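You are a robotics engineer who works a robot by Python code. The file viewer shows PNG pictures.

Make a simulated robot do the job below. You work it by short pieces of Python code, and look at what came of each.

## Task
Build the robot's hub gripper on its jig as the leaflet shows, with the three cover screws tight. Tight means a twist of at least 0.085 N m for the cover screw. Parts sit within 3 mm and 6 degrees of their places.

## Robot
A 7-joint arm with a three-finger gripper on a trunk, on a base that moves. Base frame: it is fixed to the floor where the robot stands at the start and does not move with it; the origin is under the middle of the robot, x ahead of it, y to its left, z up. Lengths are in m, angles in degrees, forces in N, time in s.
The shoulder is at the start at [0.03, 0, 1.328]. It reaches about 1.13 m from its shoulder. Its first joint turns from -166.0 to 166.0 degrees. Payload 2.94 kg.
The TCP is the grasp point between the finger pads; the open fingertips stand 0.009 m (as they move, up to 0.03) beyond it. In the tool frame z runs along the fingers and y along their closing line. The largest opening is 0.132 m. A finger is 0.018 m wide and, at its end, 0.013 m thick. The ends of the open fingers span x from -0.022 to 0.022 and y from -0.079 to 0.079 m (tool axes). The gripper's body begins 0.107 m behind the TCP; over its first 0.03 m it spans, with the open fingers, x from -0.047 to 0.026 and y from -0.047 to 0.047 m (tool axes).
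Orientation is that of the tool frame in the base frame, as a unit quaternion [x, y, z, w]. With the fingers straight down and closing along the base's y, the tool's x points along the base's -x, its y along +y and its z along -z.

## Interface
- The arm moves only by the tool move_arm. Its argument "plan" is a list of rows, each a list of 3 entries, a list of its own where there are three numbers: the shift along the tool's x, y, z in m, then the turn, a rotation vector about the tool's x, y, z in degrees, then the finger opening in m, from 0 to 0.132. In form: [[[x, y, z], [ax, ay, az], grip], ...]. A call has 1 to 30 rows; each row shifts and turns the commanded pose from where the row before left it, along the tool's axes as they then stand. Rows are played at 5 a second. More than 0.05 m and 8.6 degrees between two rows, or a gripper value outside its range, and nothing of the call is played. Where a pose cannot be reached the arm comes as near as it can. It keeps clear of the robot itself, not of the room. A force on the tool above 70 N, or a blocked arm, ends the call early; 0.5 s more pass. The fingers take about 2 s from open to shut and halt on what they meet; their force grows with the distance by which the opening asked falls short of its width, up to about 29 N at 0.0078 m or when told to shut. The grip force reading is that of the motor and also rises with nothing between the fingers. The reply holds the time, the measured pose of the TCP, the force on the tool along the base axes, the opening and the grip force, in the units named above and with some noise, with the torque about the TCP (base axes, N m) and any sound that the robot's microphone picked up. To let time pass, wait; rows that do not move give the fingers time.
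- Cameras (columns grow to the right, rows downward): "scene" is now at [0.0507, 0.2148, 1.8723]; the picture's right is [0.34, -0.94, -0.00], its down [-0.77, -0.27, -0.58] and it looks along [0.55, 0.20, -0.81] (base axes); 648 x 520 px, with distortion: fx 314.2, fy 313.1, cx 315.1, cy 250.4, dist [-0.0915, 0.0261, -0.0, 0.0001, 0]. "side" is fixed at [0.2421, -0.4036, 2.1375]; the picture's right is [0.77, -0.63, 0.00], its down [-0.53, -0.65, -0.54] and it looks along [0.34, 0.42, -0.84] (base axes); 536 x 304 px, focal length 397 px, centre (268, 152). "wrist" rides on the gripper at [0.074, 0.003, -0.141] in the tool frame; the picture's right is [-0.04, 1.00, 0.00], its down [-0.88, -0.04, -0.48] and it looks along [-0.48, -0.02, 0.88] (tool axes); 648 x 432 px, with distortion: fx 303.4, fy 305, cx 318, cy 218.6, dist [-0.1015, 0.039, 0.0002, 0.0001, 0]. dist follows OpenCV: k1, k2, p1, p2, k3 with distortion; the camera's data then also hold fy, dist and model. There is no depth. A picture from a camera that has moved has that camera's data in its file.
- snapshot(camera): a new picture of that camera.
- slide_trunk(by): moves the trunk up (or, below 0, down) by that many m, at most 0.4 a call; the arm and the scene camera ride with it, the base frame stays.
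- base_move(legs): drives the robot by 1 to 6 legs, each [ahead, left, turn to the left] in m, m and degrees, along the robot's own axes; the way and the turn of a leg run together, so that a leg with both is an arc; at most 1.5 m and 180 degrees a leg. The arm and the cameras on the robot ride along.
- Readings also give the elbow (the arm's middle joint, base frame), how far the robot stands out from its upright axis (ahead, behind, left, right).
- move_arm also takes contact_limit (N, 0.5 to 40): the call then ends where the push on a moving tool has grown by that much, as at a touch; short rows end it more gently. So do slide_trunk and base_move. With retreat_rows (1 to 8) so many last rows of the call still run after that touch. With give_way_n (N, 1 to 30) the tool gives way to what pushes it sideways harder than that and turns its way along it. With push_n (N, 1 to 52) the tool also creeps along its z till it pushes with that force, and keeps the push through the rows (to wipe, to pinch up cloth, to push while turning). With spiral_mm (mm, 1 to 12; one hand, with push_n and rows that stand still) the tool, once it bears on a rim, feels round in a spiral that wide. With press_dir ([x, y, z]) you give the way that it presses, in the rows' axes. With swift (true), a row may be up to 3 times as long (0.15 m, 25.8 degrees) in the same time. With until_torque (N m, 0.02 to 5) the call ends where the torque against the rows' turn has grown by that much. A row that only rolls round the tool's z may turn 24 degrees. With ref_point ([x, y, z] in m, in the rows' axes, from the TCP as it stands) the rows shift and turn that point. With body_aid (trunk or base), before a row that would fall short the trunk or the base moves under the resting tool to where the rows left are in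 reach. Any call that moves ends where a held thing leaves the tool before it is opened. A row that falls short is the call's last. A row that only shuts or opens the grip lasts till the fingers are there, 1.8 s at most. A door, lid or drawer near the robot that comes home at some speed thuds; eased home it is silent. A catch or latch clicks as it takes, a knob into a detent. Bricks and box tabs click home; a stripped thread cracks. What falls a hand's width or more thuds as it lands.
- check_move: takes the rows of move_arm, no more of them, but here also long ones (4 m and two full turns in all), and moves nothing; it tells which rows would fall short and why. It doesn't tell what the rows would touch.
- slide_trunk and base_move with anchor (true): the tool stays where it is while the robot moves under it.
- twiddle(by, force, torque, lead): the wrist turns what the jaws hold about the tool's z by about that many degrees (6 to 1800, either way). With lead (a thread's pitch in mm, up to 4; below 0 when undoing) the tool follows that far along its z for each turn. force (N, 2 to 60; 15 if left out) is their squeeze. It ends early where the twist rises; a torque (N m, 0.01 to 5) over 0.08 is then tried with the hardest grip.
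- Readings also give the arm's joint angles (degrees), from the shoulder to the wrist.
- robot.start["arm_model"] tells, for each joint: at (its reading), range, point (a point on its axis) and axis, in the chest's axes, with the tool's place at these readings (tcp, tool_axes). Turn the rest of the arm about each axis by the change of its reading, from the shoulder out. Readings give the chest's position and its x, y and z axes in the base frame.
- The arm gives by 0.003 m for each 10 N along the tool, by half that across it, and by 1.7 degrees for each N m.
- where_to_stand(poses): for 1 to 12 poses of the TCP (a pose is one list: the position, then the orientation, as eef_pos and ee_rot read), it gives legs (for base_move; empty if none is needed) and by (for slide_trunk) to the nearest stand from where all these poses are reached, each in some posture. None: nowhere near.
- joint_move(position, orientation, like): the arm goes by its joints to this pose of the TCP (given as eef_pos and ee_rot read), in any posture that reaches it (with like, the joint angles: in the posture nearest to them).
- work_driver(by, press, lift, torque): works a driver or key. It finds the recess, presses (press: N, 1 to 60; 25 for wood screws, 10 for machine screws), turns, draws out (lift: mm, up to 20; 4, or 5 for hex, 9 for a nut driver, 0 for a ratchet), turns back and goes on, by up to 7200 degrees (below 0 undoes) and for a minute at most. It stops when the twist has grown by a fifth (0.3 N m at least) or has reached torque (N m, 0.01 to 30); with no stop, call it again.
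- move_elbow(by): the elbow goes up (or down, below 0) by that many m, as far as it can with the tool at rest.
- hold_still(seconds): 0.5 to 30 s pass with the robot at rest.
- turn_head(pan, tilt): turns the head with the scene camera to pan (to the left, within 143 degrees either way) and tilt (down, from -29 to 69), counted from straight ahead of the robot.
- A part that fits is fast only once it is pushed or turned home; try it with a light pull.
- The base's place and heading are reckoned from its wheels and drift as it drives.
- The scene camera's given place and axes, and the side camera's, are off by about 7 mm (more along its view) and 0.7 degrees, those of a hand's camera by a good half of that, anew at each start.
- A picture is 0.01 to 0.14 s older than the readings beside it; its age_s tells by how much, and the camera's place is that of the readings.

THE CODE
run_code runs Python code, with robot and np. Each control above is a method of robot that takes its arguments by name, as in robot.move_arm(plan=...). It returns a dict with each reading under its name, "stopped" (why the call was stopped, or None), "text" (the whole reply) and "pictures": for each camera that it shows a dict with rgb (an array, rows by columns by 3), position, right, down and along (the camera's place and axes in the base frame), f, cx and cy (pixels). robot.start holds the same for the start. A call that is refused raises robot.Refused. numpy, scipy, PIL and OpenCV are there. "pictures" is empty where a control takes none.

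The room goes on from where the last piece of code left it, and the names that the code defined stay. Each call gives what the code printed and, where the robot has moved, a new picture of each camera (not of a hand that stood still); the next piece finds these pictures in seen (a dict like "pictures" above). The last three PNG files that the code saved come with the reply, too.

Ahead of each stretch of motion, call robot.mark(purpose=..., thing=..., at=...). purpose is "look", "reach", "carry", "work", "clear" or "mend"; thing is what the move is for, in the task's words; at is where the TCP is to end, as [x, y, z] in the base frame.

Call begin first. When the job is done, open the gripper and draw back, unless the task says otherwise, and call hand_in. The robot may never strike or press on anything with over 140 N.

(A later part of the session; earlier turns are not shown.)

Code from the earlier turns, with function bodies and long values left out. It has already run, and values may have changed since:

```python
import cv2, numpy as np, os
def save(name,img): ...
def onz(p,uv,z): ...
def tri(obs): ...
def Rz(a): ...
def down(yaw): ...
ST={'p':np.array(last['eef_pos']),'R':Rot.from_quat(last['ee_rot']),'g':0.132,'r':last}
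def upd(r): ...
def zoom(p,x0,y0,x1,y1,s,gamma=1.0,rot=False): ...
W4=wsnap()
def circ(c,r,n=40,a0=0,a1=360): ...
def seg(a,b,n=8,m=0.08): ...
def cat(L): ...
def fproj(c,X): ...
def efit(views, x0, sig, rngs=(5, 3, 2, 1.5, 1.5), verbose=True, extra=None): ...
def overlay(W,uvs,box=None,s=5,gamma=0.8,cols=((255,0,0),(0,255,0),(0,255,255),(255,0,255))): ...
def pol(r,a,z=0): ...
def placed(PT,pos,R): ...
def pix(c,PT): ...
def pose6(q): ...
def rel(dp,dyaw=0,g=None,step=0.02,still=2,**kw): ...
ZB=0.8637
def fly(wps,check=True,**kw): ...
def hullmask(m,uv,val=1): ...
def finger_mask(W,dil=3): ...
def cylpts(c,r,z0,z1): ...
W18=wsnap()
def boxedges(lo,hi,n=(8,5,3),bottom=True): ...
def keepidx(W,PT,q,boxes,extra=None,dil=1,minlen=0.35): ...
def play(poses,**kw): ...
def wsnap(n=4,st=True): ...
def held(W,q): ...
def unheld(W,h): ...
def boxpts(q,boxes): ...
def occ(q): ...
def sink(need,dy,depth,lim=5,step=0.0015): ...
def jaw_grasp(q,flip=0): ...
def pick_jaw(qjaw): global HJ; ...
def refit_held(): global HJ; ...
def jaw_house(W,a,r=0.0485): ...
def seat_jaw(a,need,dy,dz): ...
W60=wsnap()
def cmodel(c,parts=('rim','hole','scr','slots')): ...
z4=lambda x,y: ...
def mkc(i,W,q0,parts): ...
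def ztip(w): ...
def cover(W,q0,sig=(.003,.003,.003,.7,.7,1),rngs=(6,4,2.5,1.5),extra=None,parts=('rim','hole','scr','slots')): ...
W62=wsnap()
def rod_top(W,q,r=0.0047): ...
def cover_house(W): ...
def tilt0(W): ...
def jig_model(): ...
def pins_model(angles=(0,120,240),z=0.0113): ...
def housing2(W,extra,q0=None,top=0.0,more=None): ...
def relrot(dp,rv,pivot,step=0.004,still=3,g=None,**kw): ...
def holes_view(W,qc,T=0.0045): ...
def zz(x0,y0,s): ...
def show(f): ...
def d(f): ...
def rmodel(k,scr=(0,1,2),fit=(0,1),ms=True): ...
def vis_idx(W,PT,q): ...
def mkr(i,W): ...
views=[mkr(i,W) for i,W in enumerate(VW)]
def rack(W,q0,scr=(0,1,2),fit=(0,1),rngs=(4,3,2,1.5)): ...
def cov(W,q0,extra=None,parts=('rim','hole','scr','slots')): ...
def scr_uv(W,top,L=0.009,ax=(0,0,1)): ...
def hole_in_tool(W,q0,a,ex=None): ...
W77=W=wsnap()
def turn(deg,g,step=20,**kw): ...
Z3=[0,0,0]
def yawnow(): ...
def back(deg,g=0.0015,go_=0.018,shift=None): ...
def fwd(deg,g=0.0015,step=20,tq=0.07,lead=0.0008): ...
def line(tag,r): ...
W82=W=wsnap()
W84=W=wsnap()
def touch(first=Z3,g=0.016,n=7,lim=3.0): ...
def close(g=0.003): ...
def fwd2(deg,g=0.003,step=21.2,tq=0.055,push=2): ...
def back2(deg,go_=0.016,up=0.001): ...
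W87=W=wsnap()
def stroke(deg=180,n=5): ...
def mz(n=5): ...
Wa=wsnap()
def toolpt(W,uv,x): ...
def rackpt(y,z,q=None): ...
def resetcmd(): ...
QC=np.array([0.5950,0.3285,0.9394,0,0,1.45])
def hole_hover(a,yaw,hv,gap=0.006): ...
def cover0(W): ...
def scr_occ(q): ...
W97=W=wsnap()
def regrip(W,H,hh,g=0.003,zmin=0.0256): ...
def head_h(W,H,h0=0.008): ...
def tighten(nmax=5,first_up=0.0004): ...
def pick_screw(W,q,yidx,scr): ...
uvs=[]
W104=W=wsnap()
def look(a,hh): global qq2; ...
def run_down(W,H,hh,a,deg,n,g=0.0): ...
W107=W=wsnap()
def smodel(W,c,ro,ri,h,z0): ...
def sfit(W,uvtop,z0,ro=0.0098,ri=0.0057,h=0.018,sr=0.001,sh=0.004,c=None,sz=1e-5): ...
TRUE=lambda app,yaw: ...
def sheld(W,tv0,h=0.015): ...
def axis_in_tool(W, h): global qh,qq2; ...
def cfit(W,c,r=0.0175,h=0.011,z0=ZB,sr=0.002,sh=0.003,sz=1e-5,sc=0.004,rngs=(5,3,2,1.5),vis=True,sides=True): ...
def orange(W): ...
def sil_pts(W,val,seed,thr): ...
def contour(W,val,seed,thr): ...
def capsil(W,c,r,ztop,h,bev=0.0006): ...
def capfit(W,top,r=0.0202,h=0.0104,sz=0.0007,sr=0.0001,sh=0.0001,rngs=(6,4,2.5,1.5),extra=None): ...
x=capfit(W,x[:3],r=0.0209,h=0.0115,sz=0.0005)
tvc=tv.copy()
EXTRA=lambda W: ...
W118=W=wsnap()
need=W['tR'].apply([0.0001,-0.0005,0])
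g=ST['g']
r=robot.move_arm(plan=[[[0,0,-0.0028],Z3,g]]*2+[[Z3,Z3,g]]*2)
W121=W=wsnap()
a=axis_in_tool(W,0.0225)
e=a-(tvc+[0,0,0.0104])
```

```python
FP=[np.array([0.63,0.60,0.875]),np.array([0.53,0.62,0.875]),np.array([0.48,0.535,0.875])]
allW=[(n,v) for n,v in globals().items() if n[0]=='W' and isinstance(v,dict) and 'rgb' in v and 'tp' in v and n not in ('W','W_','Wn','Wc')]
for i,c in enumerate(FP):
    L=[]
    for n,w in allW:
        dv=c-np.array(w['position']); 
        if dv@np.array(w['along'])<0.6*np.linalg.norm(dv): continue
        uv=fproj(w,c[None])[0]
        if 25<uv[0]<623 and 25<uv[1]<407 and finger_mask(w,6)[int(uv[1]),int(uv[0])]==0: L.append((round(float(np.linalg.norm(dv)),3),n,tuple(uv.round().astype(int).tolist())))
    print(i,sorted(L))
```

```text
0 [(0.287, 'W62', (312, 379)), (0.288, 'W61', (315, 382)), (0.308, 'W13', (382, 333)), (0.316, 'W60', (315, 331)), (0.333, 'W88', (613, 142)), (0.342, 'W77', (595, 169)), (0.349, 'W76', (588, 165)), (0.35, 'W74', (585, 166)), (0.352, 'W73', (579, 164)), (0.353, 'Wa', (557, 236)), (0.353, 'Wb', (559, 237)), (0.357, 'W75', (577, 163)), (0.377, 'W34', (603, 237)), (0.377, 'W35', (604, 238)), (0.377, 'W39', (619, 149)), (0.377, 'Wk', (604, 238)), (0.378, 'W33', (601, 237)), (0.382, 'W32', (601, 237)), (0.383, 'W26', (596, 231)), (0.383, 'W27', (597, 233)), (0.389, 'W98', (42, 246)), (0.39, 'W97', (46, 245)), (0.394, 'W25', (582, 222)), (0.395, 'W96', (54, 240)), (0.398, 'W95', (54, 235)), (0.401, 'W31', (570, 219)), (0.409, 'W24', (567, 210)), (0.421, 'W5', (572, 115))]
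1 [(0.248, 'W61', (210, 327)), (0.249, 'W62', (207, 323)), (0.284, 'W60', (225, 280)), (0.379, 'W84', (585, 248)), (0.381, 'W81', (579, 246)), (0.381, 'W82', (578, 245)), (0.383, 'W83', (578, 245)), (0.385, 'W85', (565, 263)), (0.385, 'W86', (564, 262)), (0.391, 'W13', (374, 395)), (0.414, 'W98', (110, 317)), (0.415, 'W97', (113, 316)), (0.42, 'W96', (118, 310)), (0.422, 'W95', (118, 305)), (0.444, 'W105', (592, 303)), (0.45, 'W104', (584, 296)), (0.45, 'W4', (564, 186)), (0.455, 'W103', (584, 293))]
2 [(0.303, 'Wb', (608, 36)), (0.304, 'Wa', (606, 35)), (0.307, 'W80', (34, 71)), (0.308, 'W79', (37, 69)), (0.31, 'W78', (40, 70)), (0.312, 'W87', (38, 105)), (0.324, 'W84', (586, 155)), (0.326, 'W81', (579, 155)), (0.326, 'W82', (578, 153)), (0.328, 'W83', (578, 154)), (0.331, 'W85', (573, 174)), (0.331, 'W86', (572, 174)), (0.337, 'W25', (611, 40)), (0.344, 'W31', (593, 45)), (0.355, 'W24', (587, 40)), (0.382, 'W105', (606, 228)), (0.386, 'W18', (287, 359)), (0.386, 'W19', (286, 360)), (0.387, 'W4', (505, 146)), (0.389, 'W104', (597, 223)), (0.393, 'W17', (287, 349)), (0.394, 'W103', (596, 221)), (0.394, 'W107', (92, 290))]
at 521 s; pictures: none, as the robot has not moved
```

```python
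def tiles(L,half=45,s=5,gamma=0.6,uvs=None,ncol=3):
    ims=[];offs=[]
    for j,(w,uv) in enumerate(L):
        x0=int(np.clip(uv[0]-half,0,648-2*half)); y0=int(np.clip(uv[1]-half,0,432-2*half)); offs.append((x0,y0))
        ims.append(overlay(w,[] if uvs is None else [uvs[j]],(x0,y0,x0+2*half,y0+2*half),s,gamma))
    while len(ims)%ncol: ims.append(np.zeros_like(ims[0]))
    print(offs); return np.vstack([np.hstack(ims[i:i+ncol]) for i in range(0,len(ims),ncol)])
save('a.png',tiles([(W62,(312,379)),(W60,(315,331)),(W77,(605,169)),(Wa,(575,245)),(W97,(30,245)),(W82,(495,312))]))
save('b.png',tiles([(W62,(207,323)),(W60,(225,280)),(W84,(605,248)),(W97,(110,330)),(W104,(605,300)),(W4,(564,186))]))
save('c.png',tiles([(W84,(605,135)),(W87,(30,120)),(W18,(287,359)),(W104,(615,205)),(W107,(95,300)),(W97,(208,325))]))
```

```text
[(267, 334), (270, 286), (558, 124), (530, 200), (0, 200), (450, 267)]
[(162, 278), (180, 235), (558, 203), (65, 285), (558, 255), (519, 141)]
[(558, 90), (0, 75), (242, 314), (558, 160), (50, 255), (163, 280)]
at 521 s; pictures: a.png, b.png, c.png
```

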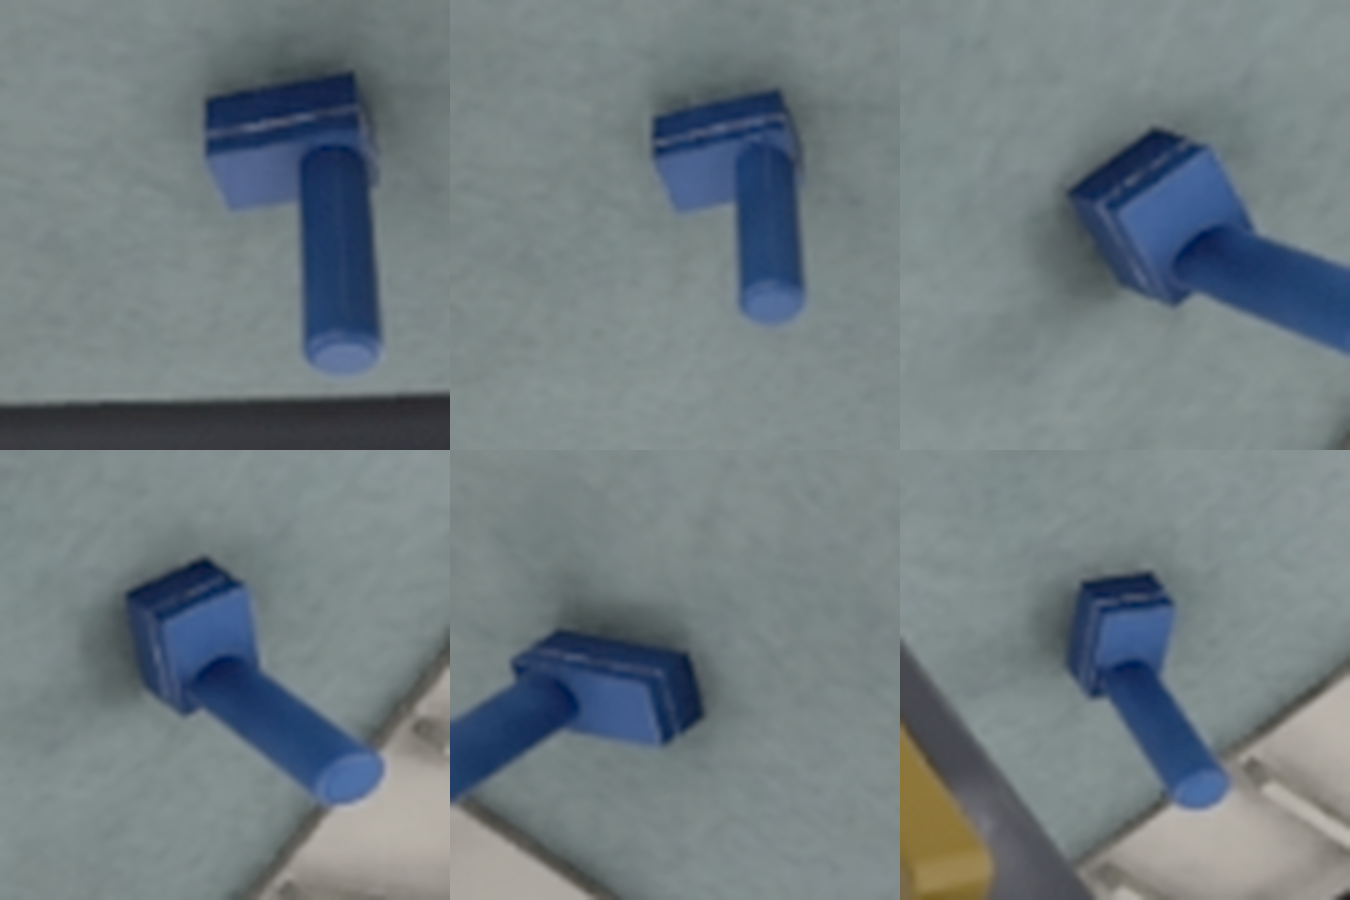

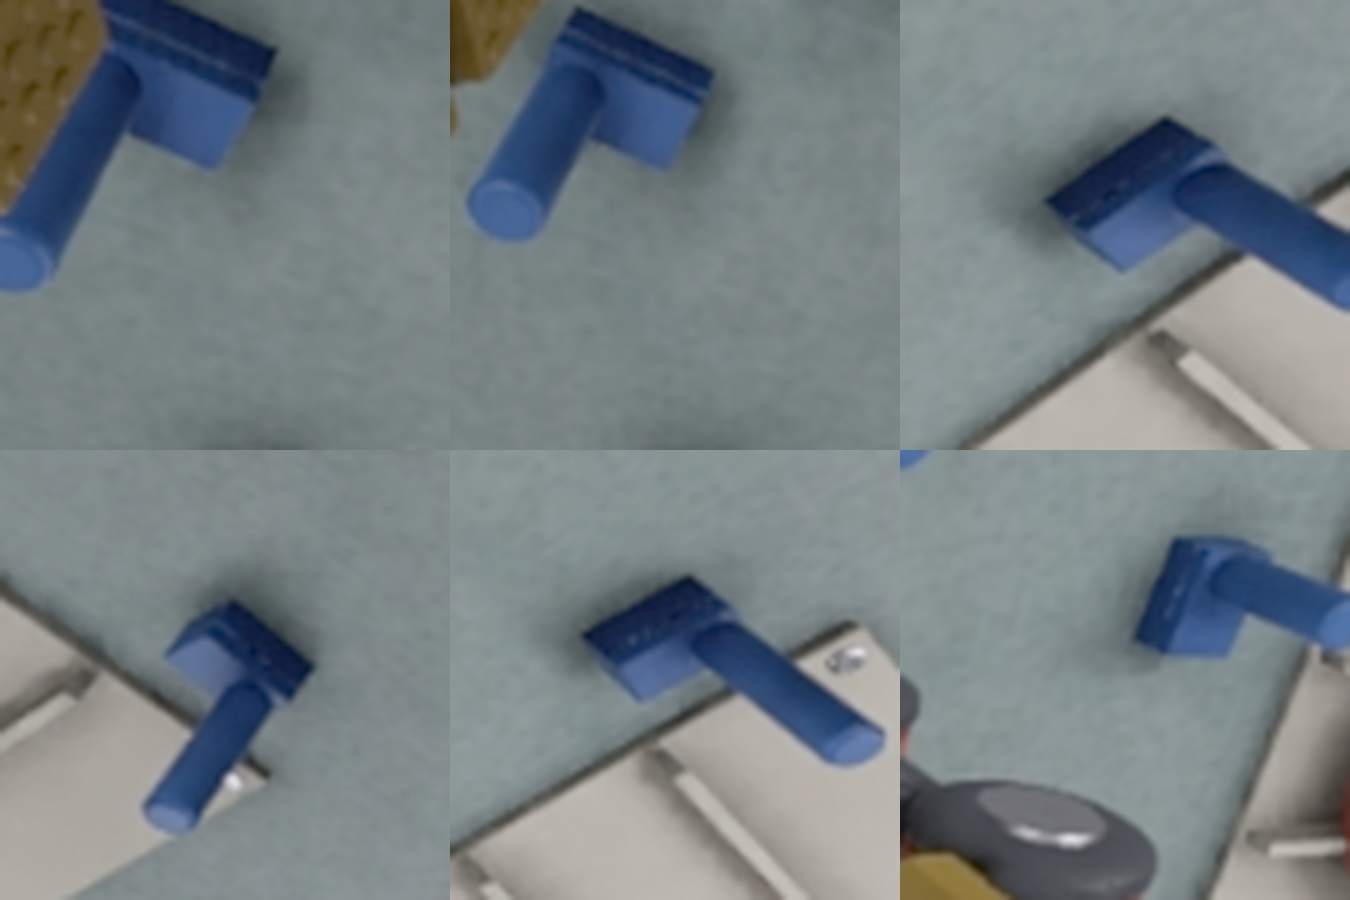

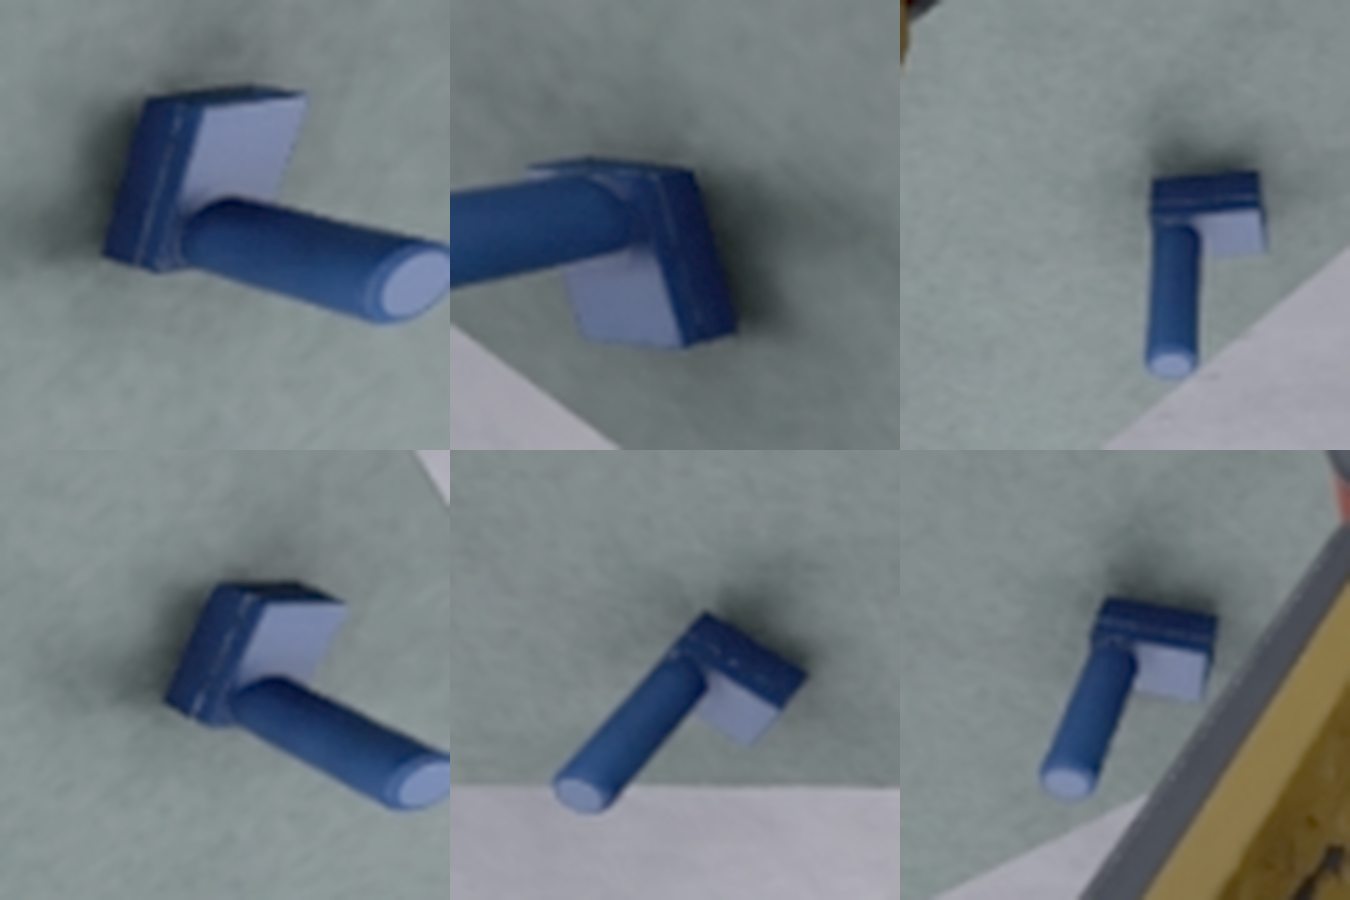

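```python
def T(off,x,y,col,row,s=5,n=450): return (off[0]+(x-col*n+0.5)/s-0.5, off[1]+(y-row*n+0.5)/s-0.5)
# post tops
print(tri([(W62,T((267,334),343,353,0,0)),(W60,T((270,286),772,301,1,0)),(Wa,T((530,200),350,778,0,1)),(W82,T((450,267),1200,788,2,1))]))
print(tri([(W60,T((180,235),507,210,1,0)),(W97,T((65,285),170,815,0,1)),(W104,T((558,255),854,745,1,1))]))
print(tri([(W84,T((558,90),415,283,0,0)),(W18,T((242,314),1171,363,2,0)),(W107,T((50,255),581,795,1,1)),(W97,T((163,280),1068,782,2,1))]))
for w,pts in ((W62,[T((267,334),207,100,0,0),T((267,334),353,74,0,0)]),(W60,[T((180,235),579,8,1,0),T((180,235),714,70,1,0)]),(W104,[T((558,255),583,635,1,1),T((558,255),690,576,1,1)]),(W18,[T((242,314),1153,180,2,0),T((242,314),1258,172,2,0)]),(W107,[T((50,255),706,613,1,1),T((50,255),806,676,1,1)])):
    P=[onz(w,p,ZB) for p in pts]; dd=P[1]-P[0]; print(P,np.linalg.norm(dd),np.degrees(np.arctan2(dd[1],dd[0])))
d(keepidx); d(boxedges)
```

```text
(array([0.6365, 0.6235, 0.9063]), [1.5607720948116537, 0.519888816829746, 0.9965240269285256, 0.6414931706831933])
(array([0.5069, 0.6414, 0.9065]), [3.123539876241039, 3.329788018010489, 2.0551602707010663])
(array([0.462 , 0.5396, 0.901 ]), [3.0829474353832, 1.2415147562580318, 3.225855680585766, 1.6928103908648])
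[array([0.6182, 0.6143, 0.8637]), array([0.6364, 0.6323, 0.8637])] 0.02559324070378901 44.40825377498497
[array([0.4994, 0.6479, 0.8637]), array([0.5246, 0.6469, 0.8637])] 0.025257207999483354 -2.3517027625079585
[array([0.5254, 0.6307, 0.8637]), array([0.5005, 0.6321, 0.8637])] 0.02493025083563404 176.68457932019666
[array([0.4774, 0.5291, 0.8637]), array([0.4593, 0.5114, 0.8637])] 0.025325312341474126 -135.46746167768887
[array([0.4747, 0.5348, 0.8637]), array([0.457 , 0.5175, 0.8637])] 0.024775968122637996 -135.74951363278058
keepidx : pose6 q call =p, R R inv|self call apply|self W 'position' p - call =o np ones|self len PT 0 call bool call =ok boxes =lo, hi ok hit_box o, PT 0 lo, hi call &= =ok finger_mask W, dil call =m extra isinstance extra list call extra extra =X hullmask m fproj W, X call call np clip|self np round|self fproj W, R apply|self PT 0 call p + call call astype|self int call 0 647 431 call =i, ok m, i None None 1 i None None 0 0 == &= =ok PT 0 o - =v v np linalg norm|self v 1 'axis', call None None None /= =v ok np linalg norm|self np cross|self v PT 1 call 1 'axis', call minlen > &= =ok ok ret

boxedges : =L range 3 call =ax range 3 call k =k, k ax bool(!= k =o =k lo, hi =a lo, hi =b np zeros|self 3 call =p np zeros|self 3 call =q, a o 0 p, o 0 q, o 0 b, o 1 p, o 1 q, o 1 lo, ax p, ax hi, ax q, ax bottom ax 2 bool(!= p 2 lo 2 bool(== L append|self seg p, q n, ax 0.15 call call cat L call ret =k
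at 521 s; pictures: none, as the robot has not moved
```

```python
FG=dict(a=0.0126,b=0.009,hf=0.0105,px=0.0066,rp=0.006,H=0.043)
def fmodel(k,o):
    # o: camera position in the finger's frame (origin under the foot's middle, x towards the post)
    a,b,hf=k['a'],k['b'],k['hf']; c=np.array([k['px'],0])
    dv=o[:2]-c; an=np.degrees(np.arctan2(dv[1],dv[0])); hh_=np.degrees(np.arccos(np.clip(k['rp']/max(np.linalg.norm(dv),1e-6),-1,1)))
    L=[boxedges(np.array([-a,-b,0]),np.array([a,b,hf]),n=(10,8,3))]
    L.append(circ((c[0],0,k['H']-0.0006),k['rp'],20,an+100,an+260))
    for s in (1,-1):
        q=np.r_[c,0]+pol(k['rp'],an+s*hh_); L.append(seg(q+[0,0,hf+0.003],q+[0,0,k['H']-0.002],10))
    L.append(circ((c[0],0,k['H']),k['rp']-0.001,14,an-70,an+70))
    return cat(L)
def camin(W,q): p,R=pose6(q); return R.inv().apply(np.array(W['position'])-p)
def fkeep(W,k,q,extra=None,dil=1):
    o=camin(W,q); PT=fmodel(k,o); n0=len(boxedges(np.zeros(3),np.ones(3),n=(10,8,3))[0])
    ok=keepidx(W,PT,q,[(np.array([-k['a'],-k['b'],0]),np.array([k['a'],k['b'],k['hf']]))],extra=extra,dil=dil)
    p,R=pose6(q); m=np.zeros((432,648),np.uint8)
    hullmask(m,fproj(W,R.apply(cylpts((k['px'],0),k['rp']+0.0008,k['hf'],k['H']))+p))
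    uv=fproj(W,R.apply(PT[0])+p); i=np.clip(np.round(uv).astype(int),0,[647,431])
    ok[:n0]&=m[i[:n0,1],i[:n0,0]]==0
    ok&=(uv[:,0]>3)&(uv[:,0]<644)&(uv[:,1]>3)&(uv[:,1]<428)
    return ok
def fq(W,uvtop,yaw):
    t=onz(W,uvtop,ZB+FG['H']); return np.r_[t[:2]-pol(FG['px'],yaw)[:2],ZB,0,0,yaw]
V=[(W62,fq(W62,T((267,334),343,353,0,0),44.4)),(W60,fq(W60,T((270,286),772,301,1,0),44.4)),(Wa,fq(Wa,T((530,200),350,778,0,1),44.4)),(W82,fq(W82,T((450,267),1200,788,2,1),44.4)),
   (W60,fq(W60,T((180,235),507,210,1,0),177.5)),(W97,fq(W97,T((65,285),170,815,0,1),177.5)),(W104,fq(W104,T((558,255),854,745,1,1),177.5)),
   (W84,fq(W84,T((558,90),415,283,0,0),44.5)),(W107,fq(W107,T((50,255),581,795,1,1),44.5)),(W97,fq(W97,T((163,280),1068,782,2,1),44.5))]
fk=list(FG); nk=len(fk)
def mkf(i,W,q0):
    ok=fkeep(W,FG,q0)
    def fn(x):
        q=x[nk+6*i:nk+6*i+6]; PT=fmodel(dict(zip(fk,x[:nk])),camin(W,q)); return pix(W,placed(tuple(a[ok] for a in PT),*pose6(q)))
    return (W,fn)
for rn in ((4,3,2),(2,1.5,1.2)):
    views=[mkf(i,w,q) for i,(w,q) in enumerate(V)]
    x=efit(views,np.r_[[FG[k] for k in fk],np.concatenate([q for w,q in V])],np.r_[[0.001]*nk,np.tile([0.003,0.003,0.0007,0.4,0.4,3],len(V))],rn,verbose=False)
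    FG=dict(zip(fk,x[:nk])); V=[(w,x[nk+6*i:nk+6*i+6]) for i,(w,q) in enumerate(V)]
print({k:round(float(v)*1000,2) for k,v in FG.items()})
for w,q in V: print(q)
uvs=[v[1](x)[0] for v in views]
save('a.png',tiles([(w,u.mean(0)) for (w,q),u in zip(V,uvs)],half=40,s=5,uvs=uvs,ncol=4))
```

```text
Traceback (most recent call last):
  File "code175", line 36, in <module>
    x=efit(views,np.r_[[FG[k] for k in fk],np.concatenate([q for w,q in V])],np.r_[[0.001]*nk,np.tile([0.003,0.003,0.0007,0.4,0.4,3],len(V))],rn,verbose=False)
  File "code19", line 33, in efit
    e,w=find_edges(v[0],u,n,rg,v[2] if len(v)>2 else None); M.append((e,n,w))
        ~~~~~~~~~~^^^^^^^^^^^^^^^^^^^^^^^^^^^^^^^^^^^^^^^^
  File "code19", line 19, in find_edges
    prof=prof+cv2.remap(im,X,Y,cv2.INTER_CUBIC,borderMode=cv2.BORDER_REPLICATE).reshape(len(uv),len(ts),-1)/3
              ~~~~~~~~~^^^^^^^^^^^^^^^^^^^^^^^^^^^^^^^^^^^^^^^^^^^^^^^^^^^^^^^^
cv2.error: OpenCV(4.12.0) /io/opencv/modules/imgproc/src/imgwarp.cpp:1703: error: (-215:Assertion failed) !_map1.empty() in function 'remap'
at 521 s; pictures: none, as the robot has not moved
```

```python
print([int(fkeep(w,FG,q).sum()) for w,q in V])
V=[(w,q) for w,q in V if fkeep(w,FG,q).sum()>25]
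for rn in ((4,3,2),(2,1.5,1.2)):
    views=[mkf(i,w,q) for i,(w,q) in enumerate(V)]
    x=efit(views,np.r_[[FG[k] for k in fk],np.concatenate([q for w,q in V])],np.r_[[0.001]*nk,np.tile([0.003,0.003,0.0007,0.4,0.4,3],len(V))],rn,verbose=False)
    FG=dict(zip(fk,x[:nk])); V=[(w,x[nk+6*i:nk+6*i+6]) for i,(w,q) in enumerate(V)]
print({k:round(float(v)*1000,2) for k,v in FG.items()})
for w,q in V: print(q)
uvs=[v[1](x)[0] for v in views]
save('a.png',tiles([(w,u.mean(0)) for (w,q),u in zip(V,uvs)],half=40,s=5,uvs=uvs,ncol=4))
```

```text
[84, 104, 109, 10, 95, 107, 101, 94, 94, 0]
{'a': 12.89, 'b': 7.95, 'hf': 10.99, 'px': 6.95, 'rp': 5.62, 'H': 43.76}
[ 0.6314  0.62    0.8652  0.3182  0.4859 45.2363]
[ 0.6316  0.6191  0.8643 -0.4729 -0.1355 45.3002]
[ 0.6316  0.62    0.8621  0.6294 -0.2091 44.3351]
[  0.5115   0.6401   0.8644  -0.5451   0.0544 177.2712]
[  0.517    0.6436   0.864    0.1772  -0.6162 176.9415]
[  0.5135   0.6395   0.8629   0.1733  -0.3486 176.133 ]
[ 0.4592  0.5257  0.8636 -0.6147 -0.459  42.2163]
[ 0.4615  0.5314  0.864   0.296  -0.538  43.1151]
[(288, 331), (289, 288), (540, 208), (163, 223), (65, 299), (568, 261), (568, 90), (51, 271)]
at 521 s; pictures: a.png
```

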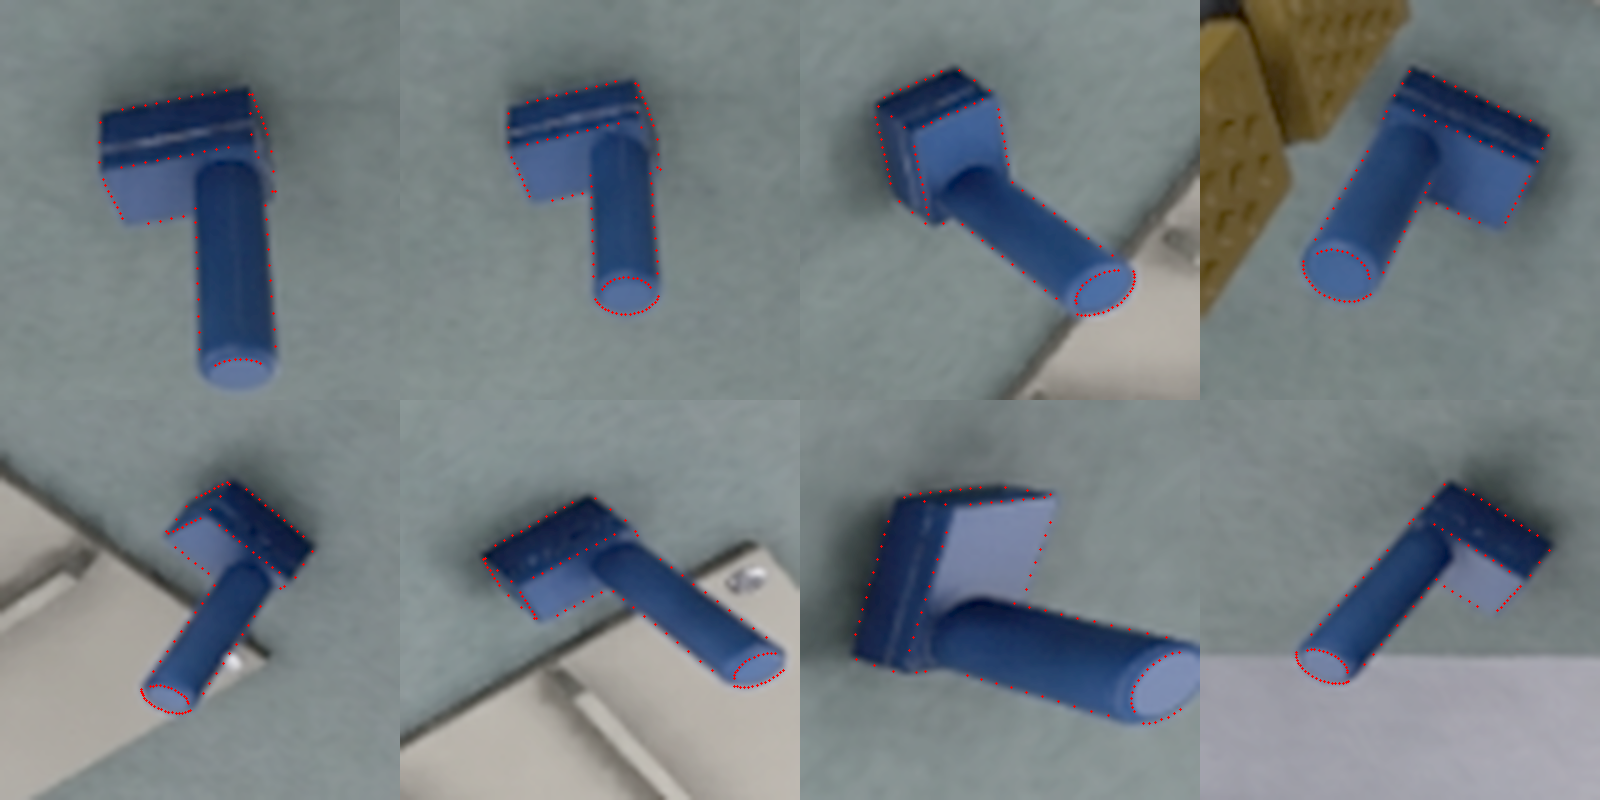

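```python
FG.update(a=0.0129,b=0.008,hf=0.011,px=0.007,rp=0.0056,H=0.0438)
QF=[np.array([0.6330,0.6205,ZB,0,0,45.0]),np.array([0.5140,0.6410,ZB,0,0,177.0]),np.array([0.4605,0.5290,ZB,0,0,43.0])]
TP=np.array([0.0024,0.0006,0.0085])   # the post's top in the tool frame
def fpick_pose(q):
    p,R=pose6(q); return np.r_[(p+R.apply([FG['px'],0,0]))[:2],ZB+FG['H']+TP[2]],down(q[5])
def ffit(W,q0,sig=(0.004,0.004,0.0007,0.3,0.3,3),rns=((6,4,3,2),(2,1.5,1.2)),extra=None):
    q=np.array(q0,float)
    for rn in rns:
        ok=fkeep(W,FG,q,extra)
        fn=lambda x: pix(W,placed(tuple(a[ok] for a in fmodel(FG,camin(W,x))),*pose6(x)))
        q=efit([(W,fn)],np.r_[q[:2],q0[2:5],q[5]] if rn is rns[0] else q,sig,rn,verbose=rn is rns[-1])
    ffit.uv=fn(q)[0]; print('  finger',q,'sd',efit.sd); return q
def post_in_tool(W,q):
    p,R=pose6(q); return W['tR'].inv().apply(p+R.apply([FG['px'],0,FG['H']])-W['tp'])
pg,Rt=fpick_pose(QF[0]); print(pg)
robot.mark(purpose='clear',thing='cap',at=[round(float(v),4) for v in ST['p']+[0,0,0.03]])
r=robot.move_arm(plan=[[Z3,Z3,0.05]]*2); upd(r); ST['g']=0.05; line('open',r); assert r['width']>0.047
robot.mark(purpose='reach',thing='finger',at=[round(float(v),4) for v in pg])
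resetcmd(); p0=ST['p'].copy()
r=fly([(p0+[0,0,0.035],ST['R'],0.05),(np.r_[pg[:2]+[-0.01,-0.12],1.005],down(20),0.028),(np.r_[pg[:2],0.98],Rt,0.028),(pg+[0,0,0.023],Rt,0.028)],rad=0.025)
W122=W=wsnap()
q0=QF[0].copy(); q0[:2]+=Rt.apply([0.0024,-0.0004,0])[:2]; q0[3:5]=tilt0(W)
qf=ffit(W,q0); print(post_in_tool(W,qf)*1000)
save('a.png',overlay(W,[ffit.uv],(260,100,380,230),7,0.7))
```

```text
[0.6379 0.6254 0.916 ]
open t 522.2 p [0.5962, 0.3295, 0.9818] yaw -20.1 F [0.4, 0.1, -0.4] M [0.01, -0.06, -0.01] w 0.0495 gf 0.0 None 
16 rows
t 525.5 p [0.6369, 0.6245, 0.9412] ypr [45.03  0.18  0.42] F [-1.0, 0.4, 0.0] M [-0.02, 0.02, -0.02] w 0.0274 gf 0.0 J [-33.0, 27.0, 38.2, 94.3, 1.4, 20.2, -13.2] stop: None
   > mean force: [0.23, 0.03, -0.64]
   > joints allow a turn about the tool's z of: [180.0, -150.0]
  tcp [0.6362 0.6254 0.9411] (read [0.6371 0.6244 0.9411] ) ypr [44.97  0.33  0.33] F [0.1, 0.0, 0.3] w 0.0274
  meas-cmd [-1.7565 -0.0439  2.096 ] [ 0.331   0.3254 -0.0277]
   edges 82 of 82 median |res| 0.17 px
  finger [ 0.6307  0.6177  0.864  -0.2737 -0.4365 44.7046] sd [0.0002 0.0001 0.0005 0.2152 0.2156 0.6898]
[ 2.4001 -1.5257 33.2323]
at 526 s; pictures: scene, wrist, side, a.png
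```

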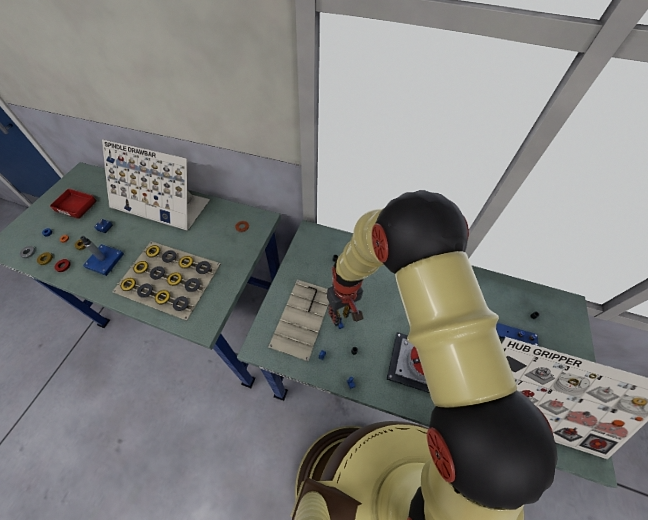

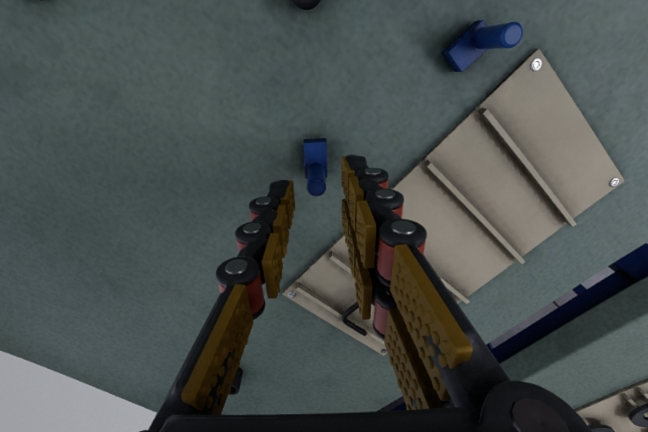

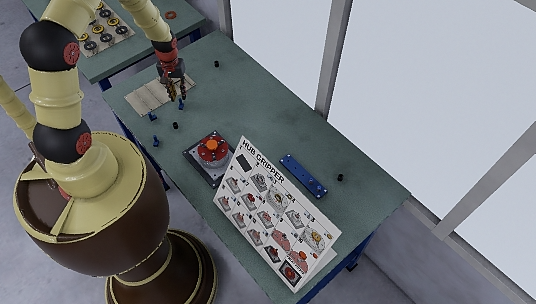

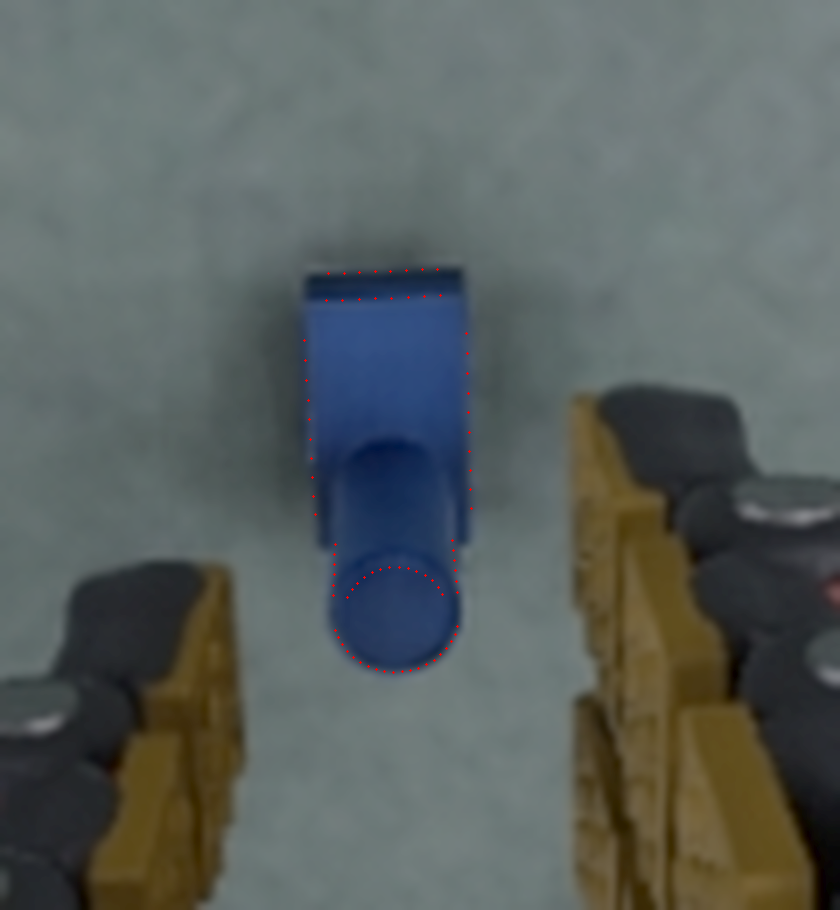

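```python
def pick_finger(W,qf):
    tv=post_in_tool(W,qf)
    r=rel(W['tR'].apply(tv-TP),g=0.021,step=0.008,still=1)
    Wn=wsnap(); q0=qf.copy(); q0[2]=ZB+0.0003; q0[3:5]=tilt0(Wn); q1=ffit(Wn,q0); e=post_in_tool(Wn,q1)-TP; print('left',e*1000)
    e=np.where(np.abs(e)>[0.0006,0.0006,0.002],e,0)
    p1=ST['p']+Wn['tR'].apply(e)
    r=play(([(p1,ST['R'],0.018)] if np.any(e) else [])+[(p1,ST['R'],0.0)]*3)
    Wn=wsnap(); q0=q1.copy(); q0[3:5]=tilt0(Wn)
    q2=ffit(Wn,q0,sig=(0.003,0.003,0.0007,1.5,1.5,4)); h=held(Wn,q2)
    print('post top',post_in_tool(Wn,q2)*1000,'foot',h[0]*1000,'rel',(h[1]*down(0)).as_rotvec(degrees=True) if False else (Wn['tR']*h[1]*Rz(-q2[5])).as_rotvec(degrees=True))
    return Wn,q2,h
W123,qf2,hf=pick_finger(W122,qf)
save('a.png',overlay(W123,[ffit.uv],(270,120,370,230),8,0.7))
```

```text
t 527.3 p [0.6363, 0.6238, 0.9169] ypr [44.92  0.39  0.34] F [-0.2, -0.6, -0.8] M [0.02, -0.01, 0.03] w 0.0204 gf 0.0 J [-33.0, 29.7, 39.1, 92.6, 1.5, 18.4, -13.3] stop: None
   > joints allow a turn about the tool's z of: [180.0, -150.0]
  tcp [0.6363 0.6253 0.9158] (read [0.6362 0.6239 0.9169] ) ypr [44.95  0.39  0.24] F [-0.5, 0.1, -1.2] w 0.0204
  meas-cmd [-3.2019  1.3201  1.4858] [ 0.2407  0.3905 -0.0473]
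   edges 90 of 90 median |res| 0.24 px
  finger [ 0.6313  0.6179  0.8631 -0.3211 -0.4154 44.6495] sd [0.0001 0.0001 0.0005 0.2079 0.2108 0.625 ]
left [-0.7065 -2.0222  0.3378]
t 529.3 p [0.6404, 0.6238, 0.9169] ypr [44.92  0.49  0.29] F [-0.5, -0.3, 0.5] M [0.01, 0.0, 0.04] w 0.0101 gf 29.3 J [-32.8, 29.9, 38.9, 92.3, 1.4, 18.7, -13.4] stop: None
   > mean force: [0.05, -0.16, 0.38]
   > joints allow a turn about the tool's z of: [180.0, -150.0]
  tcp [0.6386 0.6251 0.9171] (read [0.6404 0.6238 0.9169] ) ypr [44.94  0.36  0.14] F [0.5, 0.3, -0.4] w 0.0101
  meas-cmd [-2.7477  2.0874  2.8219] [ 0.138   0.3607 -0.0596]
   edges 43 of 46 median |res| 0.25 px
  finger [ 0.6322  0.6186  0.8631  1.6489  1.1744 52.8805] sd [0.0002 0.0002 0.0006 0.4705 0.474  1.1677]
post top [ 2.4353 -0.6685 10.1694] foot [ 8.9925 -0.3779 54.0369] rel [1.6489 1.1744 0.    ]
at 530 s; pictures: scene, wrist, side, a.png
```

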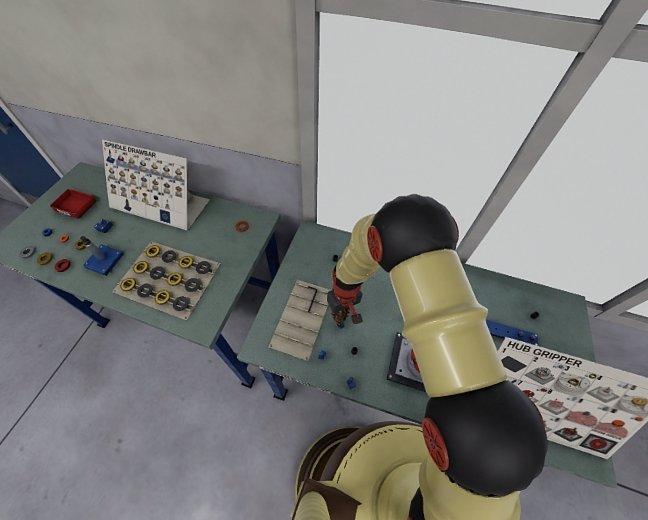

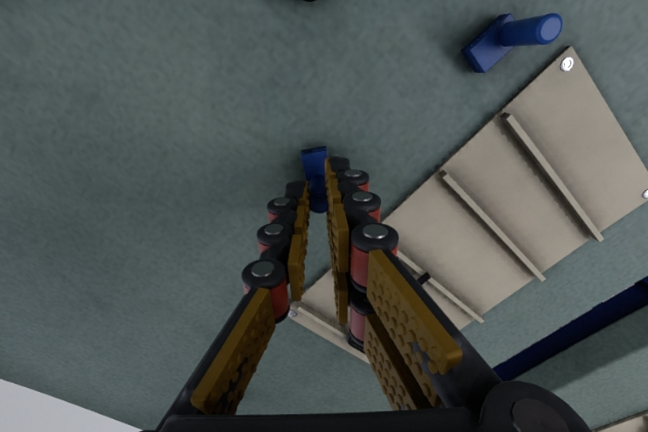

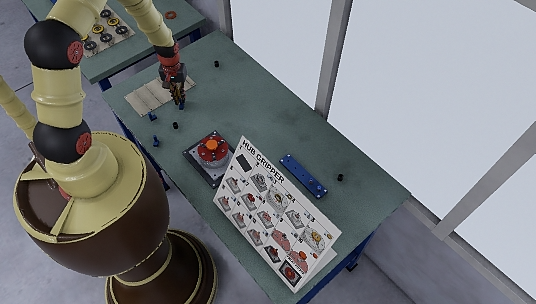

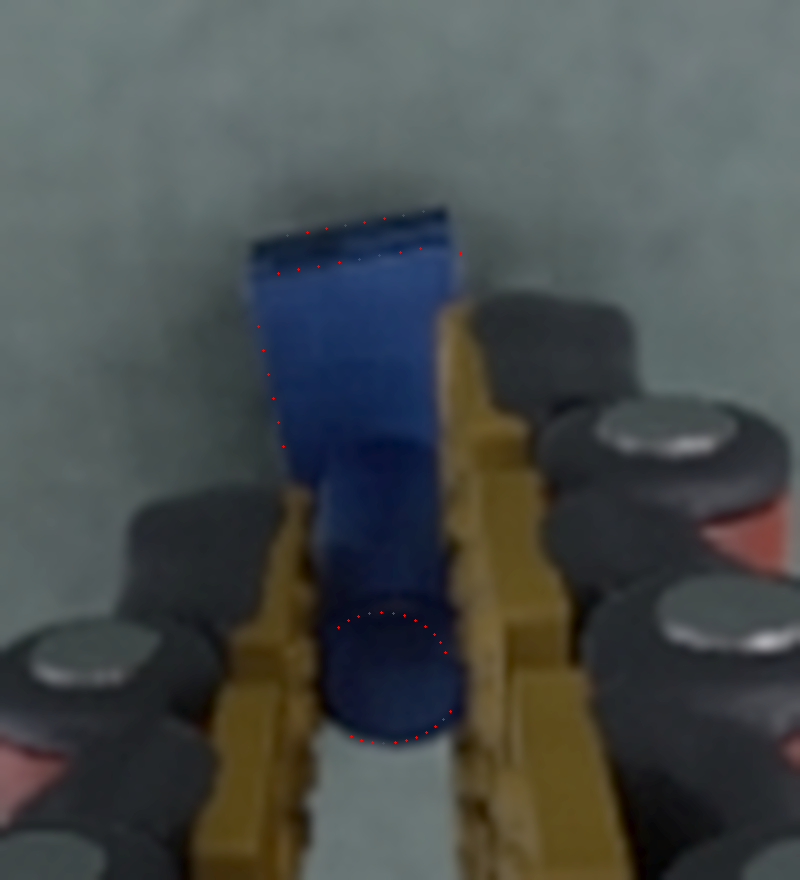

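```python
def jaw_target(a,z,out=0.0,q=None):
    p,R=pose6(QC if q is None else q); return p+R.apply(pol(0.036+out,a,z)), R*Rz(a)
def finger_hover(h,a,z=0.0145,out=0.005):
    pt,Rj=jaw_target(a,z,out)
    yaw_in=np.degrees(np.arctan2(*(down(0)*h[1]).apply([1,0,0])[[1,0]]))
    Rt=down(1.45+a-yaw_in)
    return pt+Rt.apply([0.0024,-0.0004,0])-Rt.apply(h[0]),Rt
ph,Rt=finger_hover(hf,0); print(ph,Rt.as_euler('zyx',degrees=True))
robot.mark(purpose='carry',thing='finger',at=[round(float(v),4) for v in ph-[0.005,0,0.0135]])
p0=ST['p'].copy(); g=0.0
r=fly([(p0+[0,0,0.05],ST['R'],g),(np.r_[ph[0]+0.01,0.45,1.035],down(10),g),(np.r_[ph[:2],1.04],Rt,g),(ph,Rt,g)],rad=0.025)
W124=W=wsnap()
qf=unheld(W,hf)
save('a.png',zoom(W,260,100,380,230,8,0.7))
```

```text
[0.6425 0.3288 1.0079] [-173.5159    0.     -180.    ]
15 rows
t 533.2 p [0.6441, 0.3248, 1.006] ypr [-6.42 -0.03  0.46] F [0.5, 0.6, -0.3] M [0.03, -0.03, -0.02] w 0.0101 gf 28.7 J [2.9, 12.7, 40.0, 107.7, 1.5, 19.4, 2.0] stop: None
   > mean force: [0.17, 0.04, -0.19]
   > joints allow a turn about the tool's z of: [170.0, -170.0]
  tcp [0.6438 0.325  1.0061] (read [0.6439 0.3248 1.0061] ) ypr [-6.36  0.03  0.47] F [0.4, 0.8, -0.4] w 0.0101
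  meas-cmd [-1.2612 -1.9236  0.2316] [0.6034 0.3918 0.0711]
at 534 s; pictures: scene, wrist, side, a.png
```

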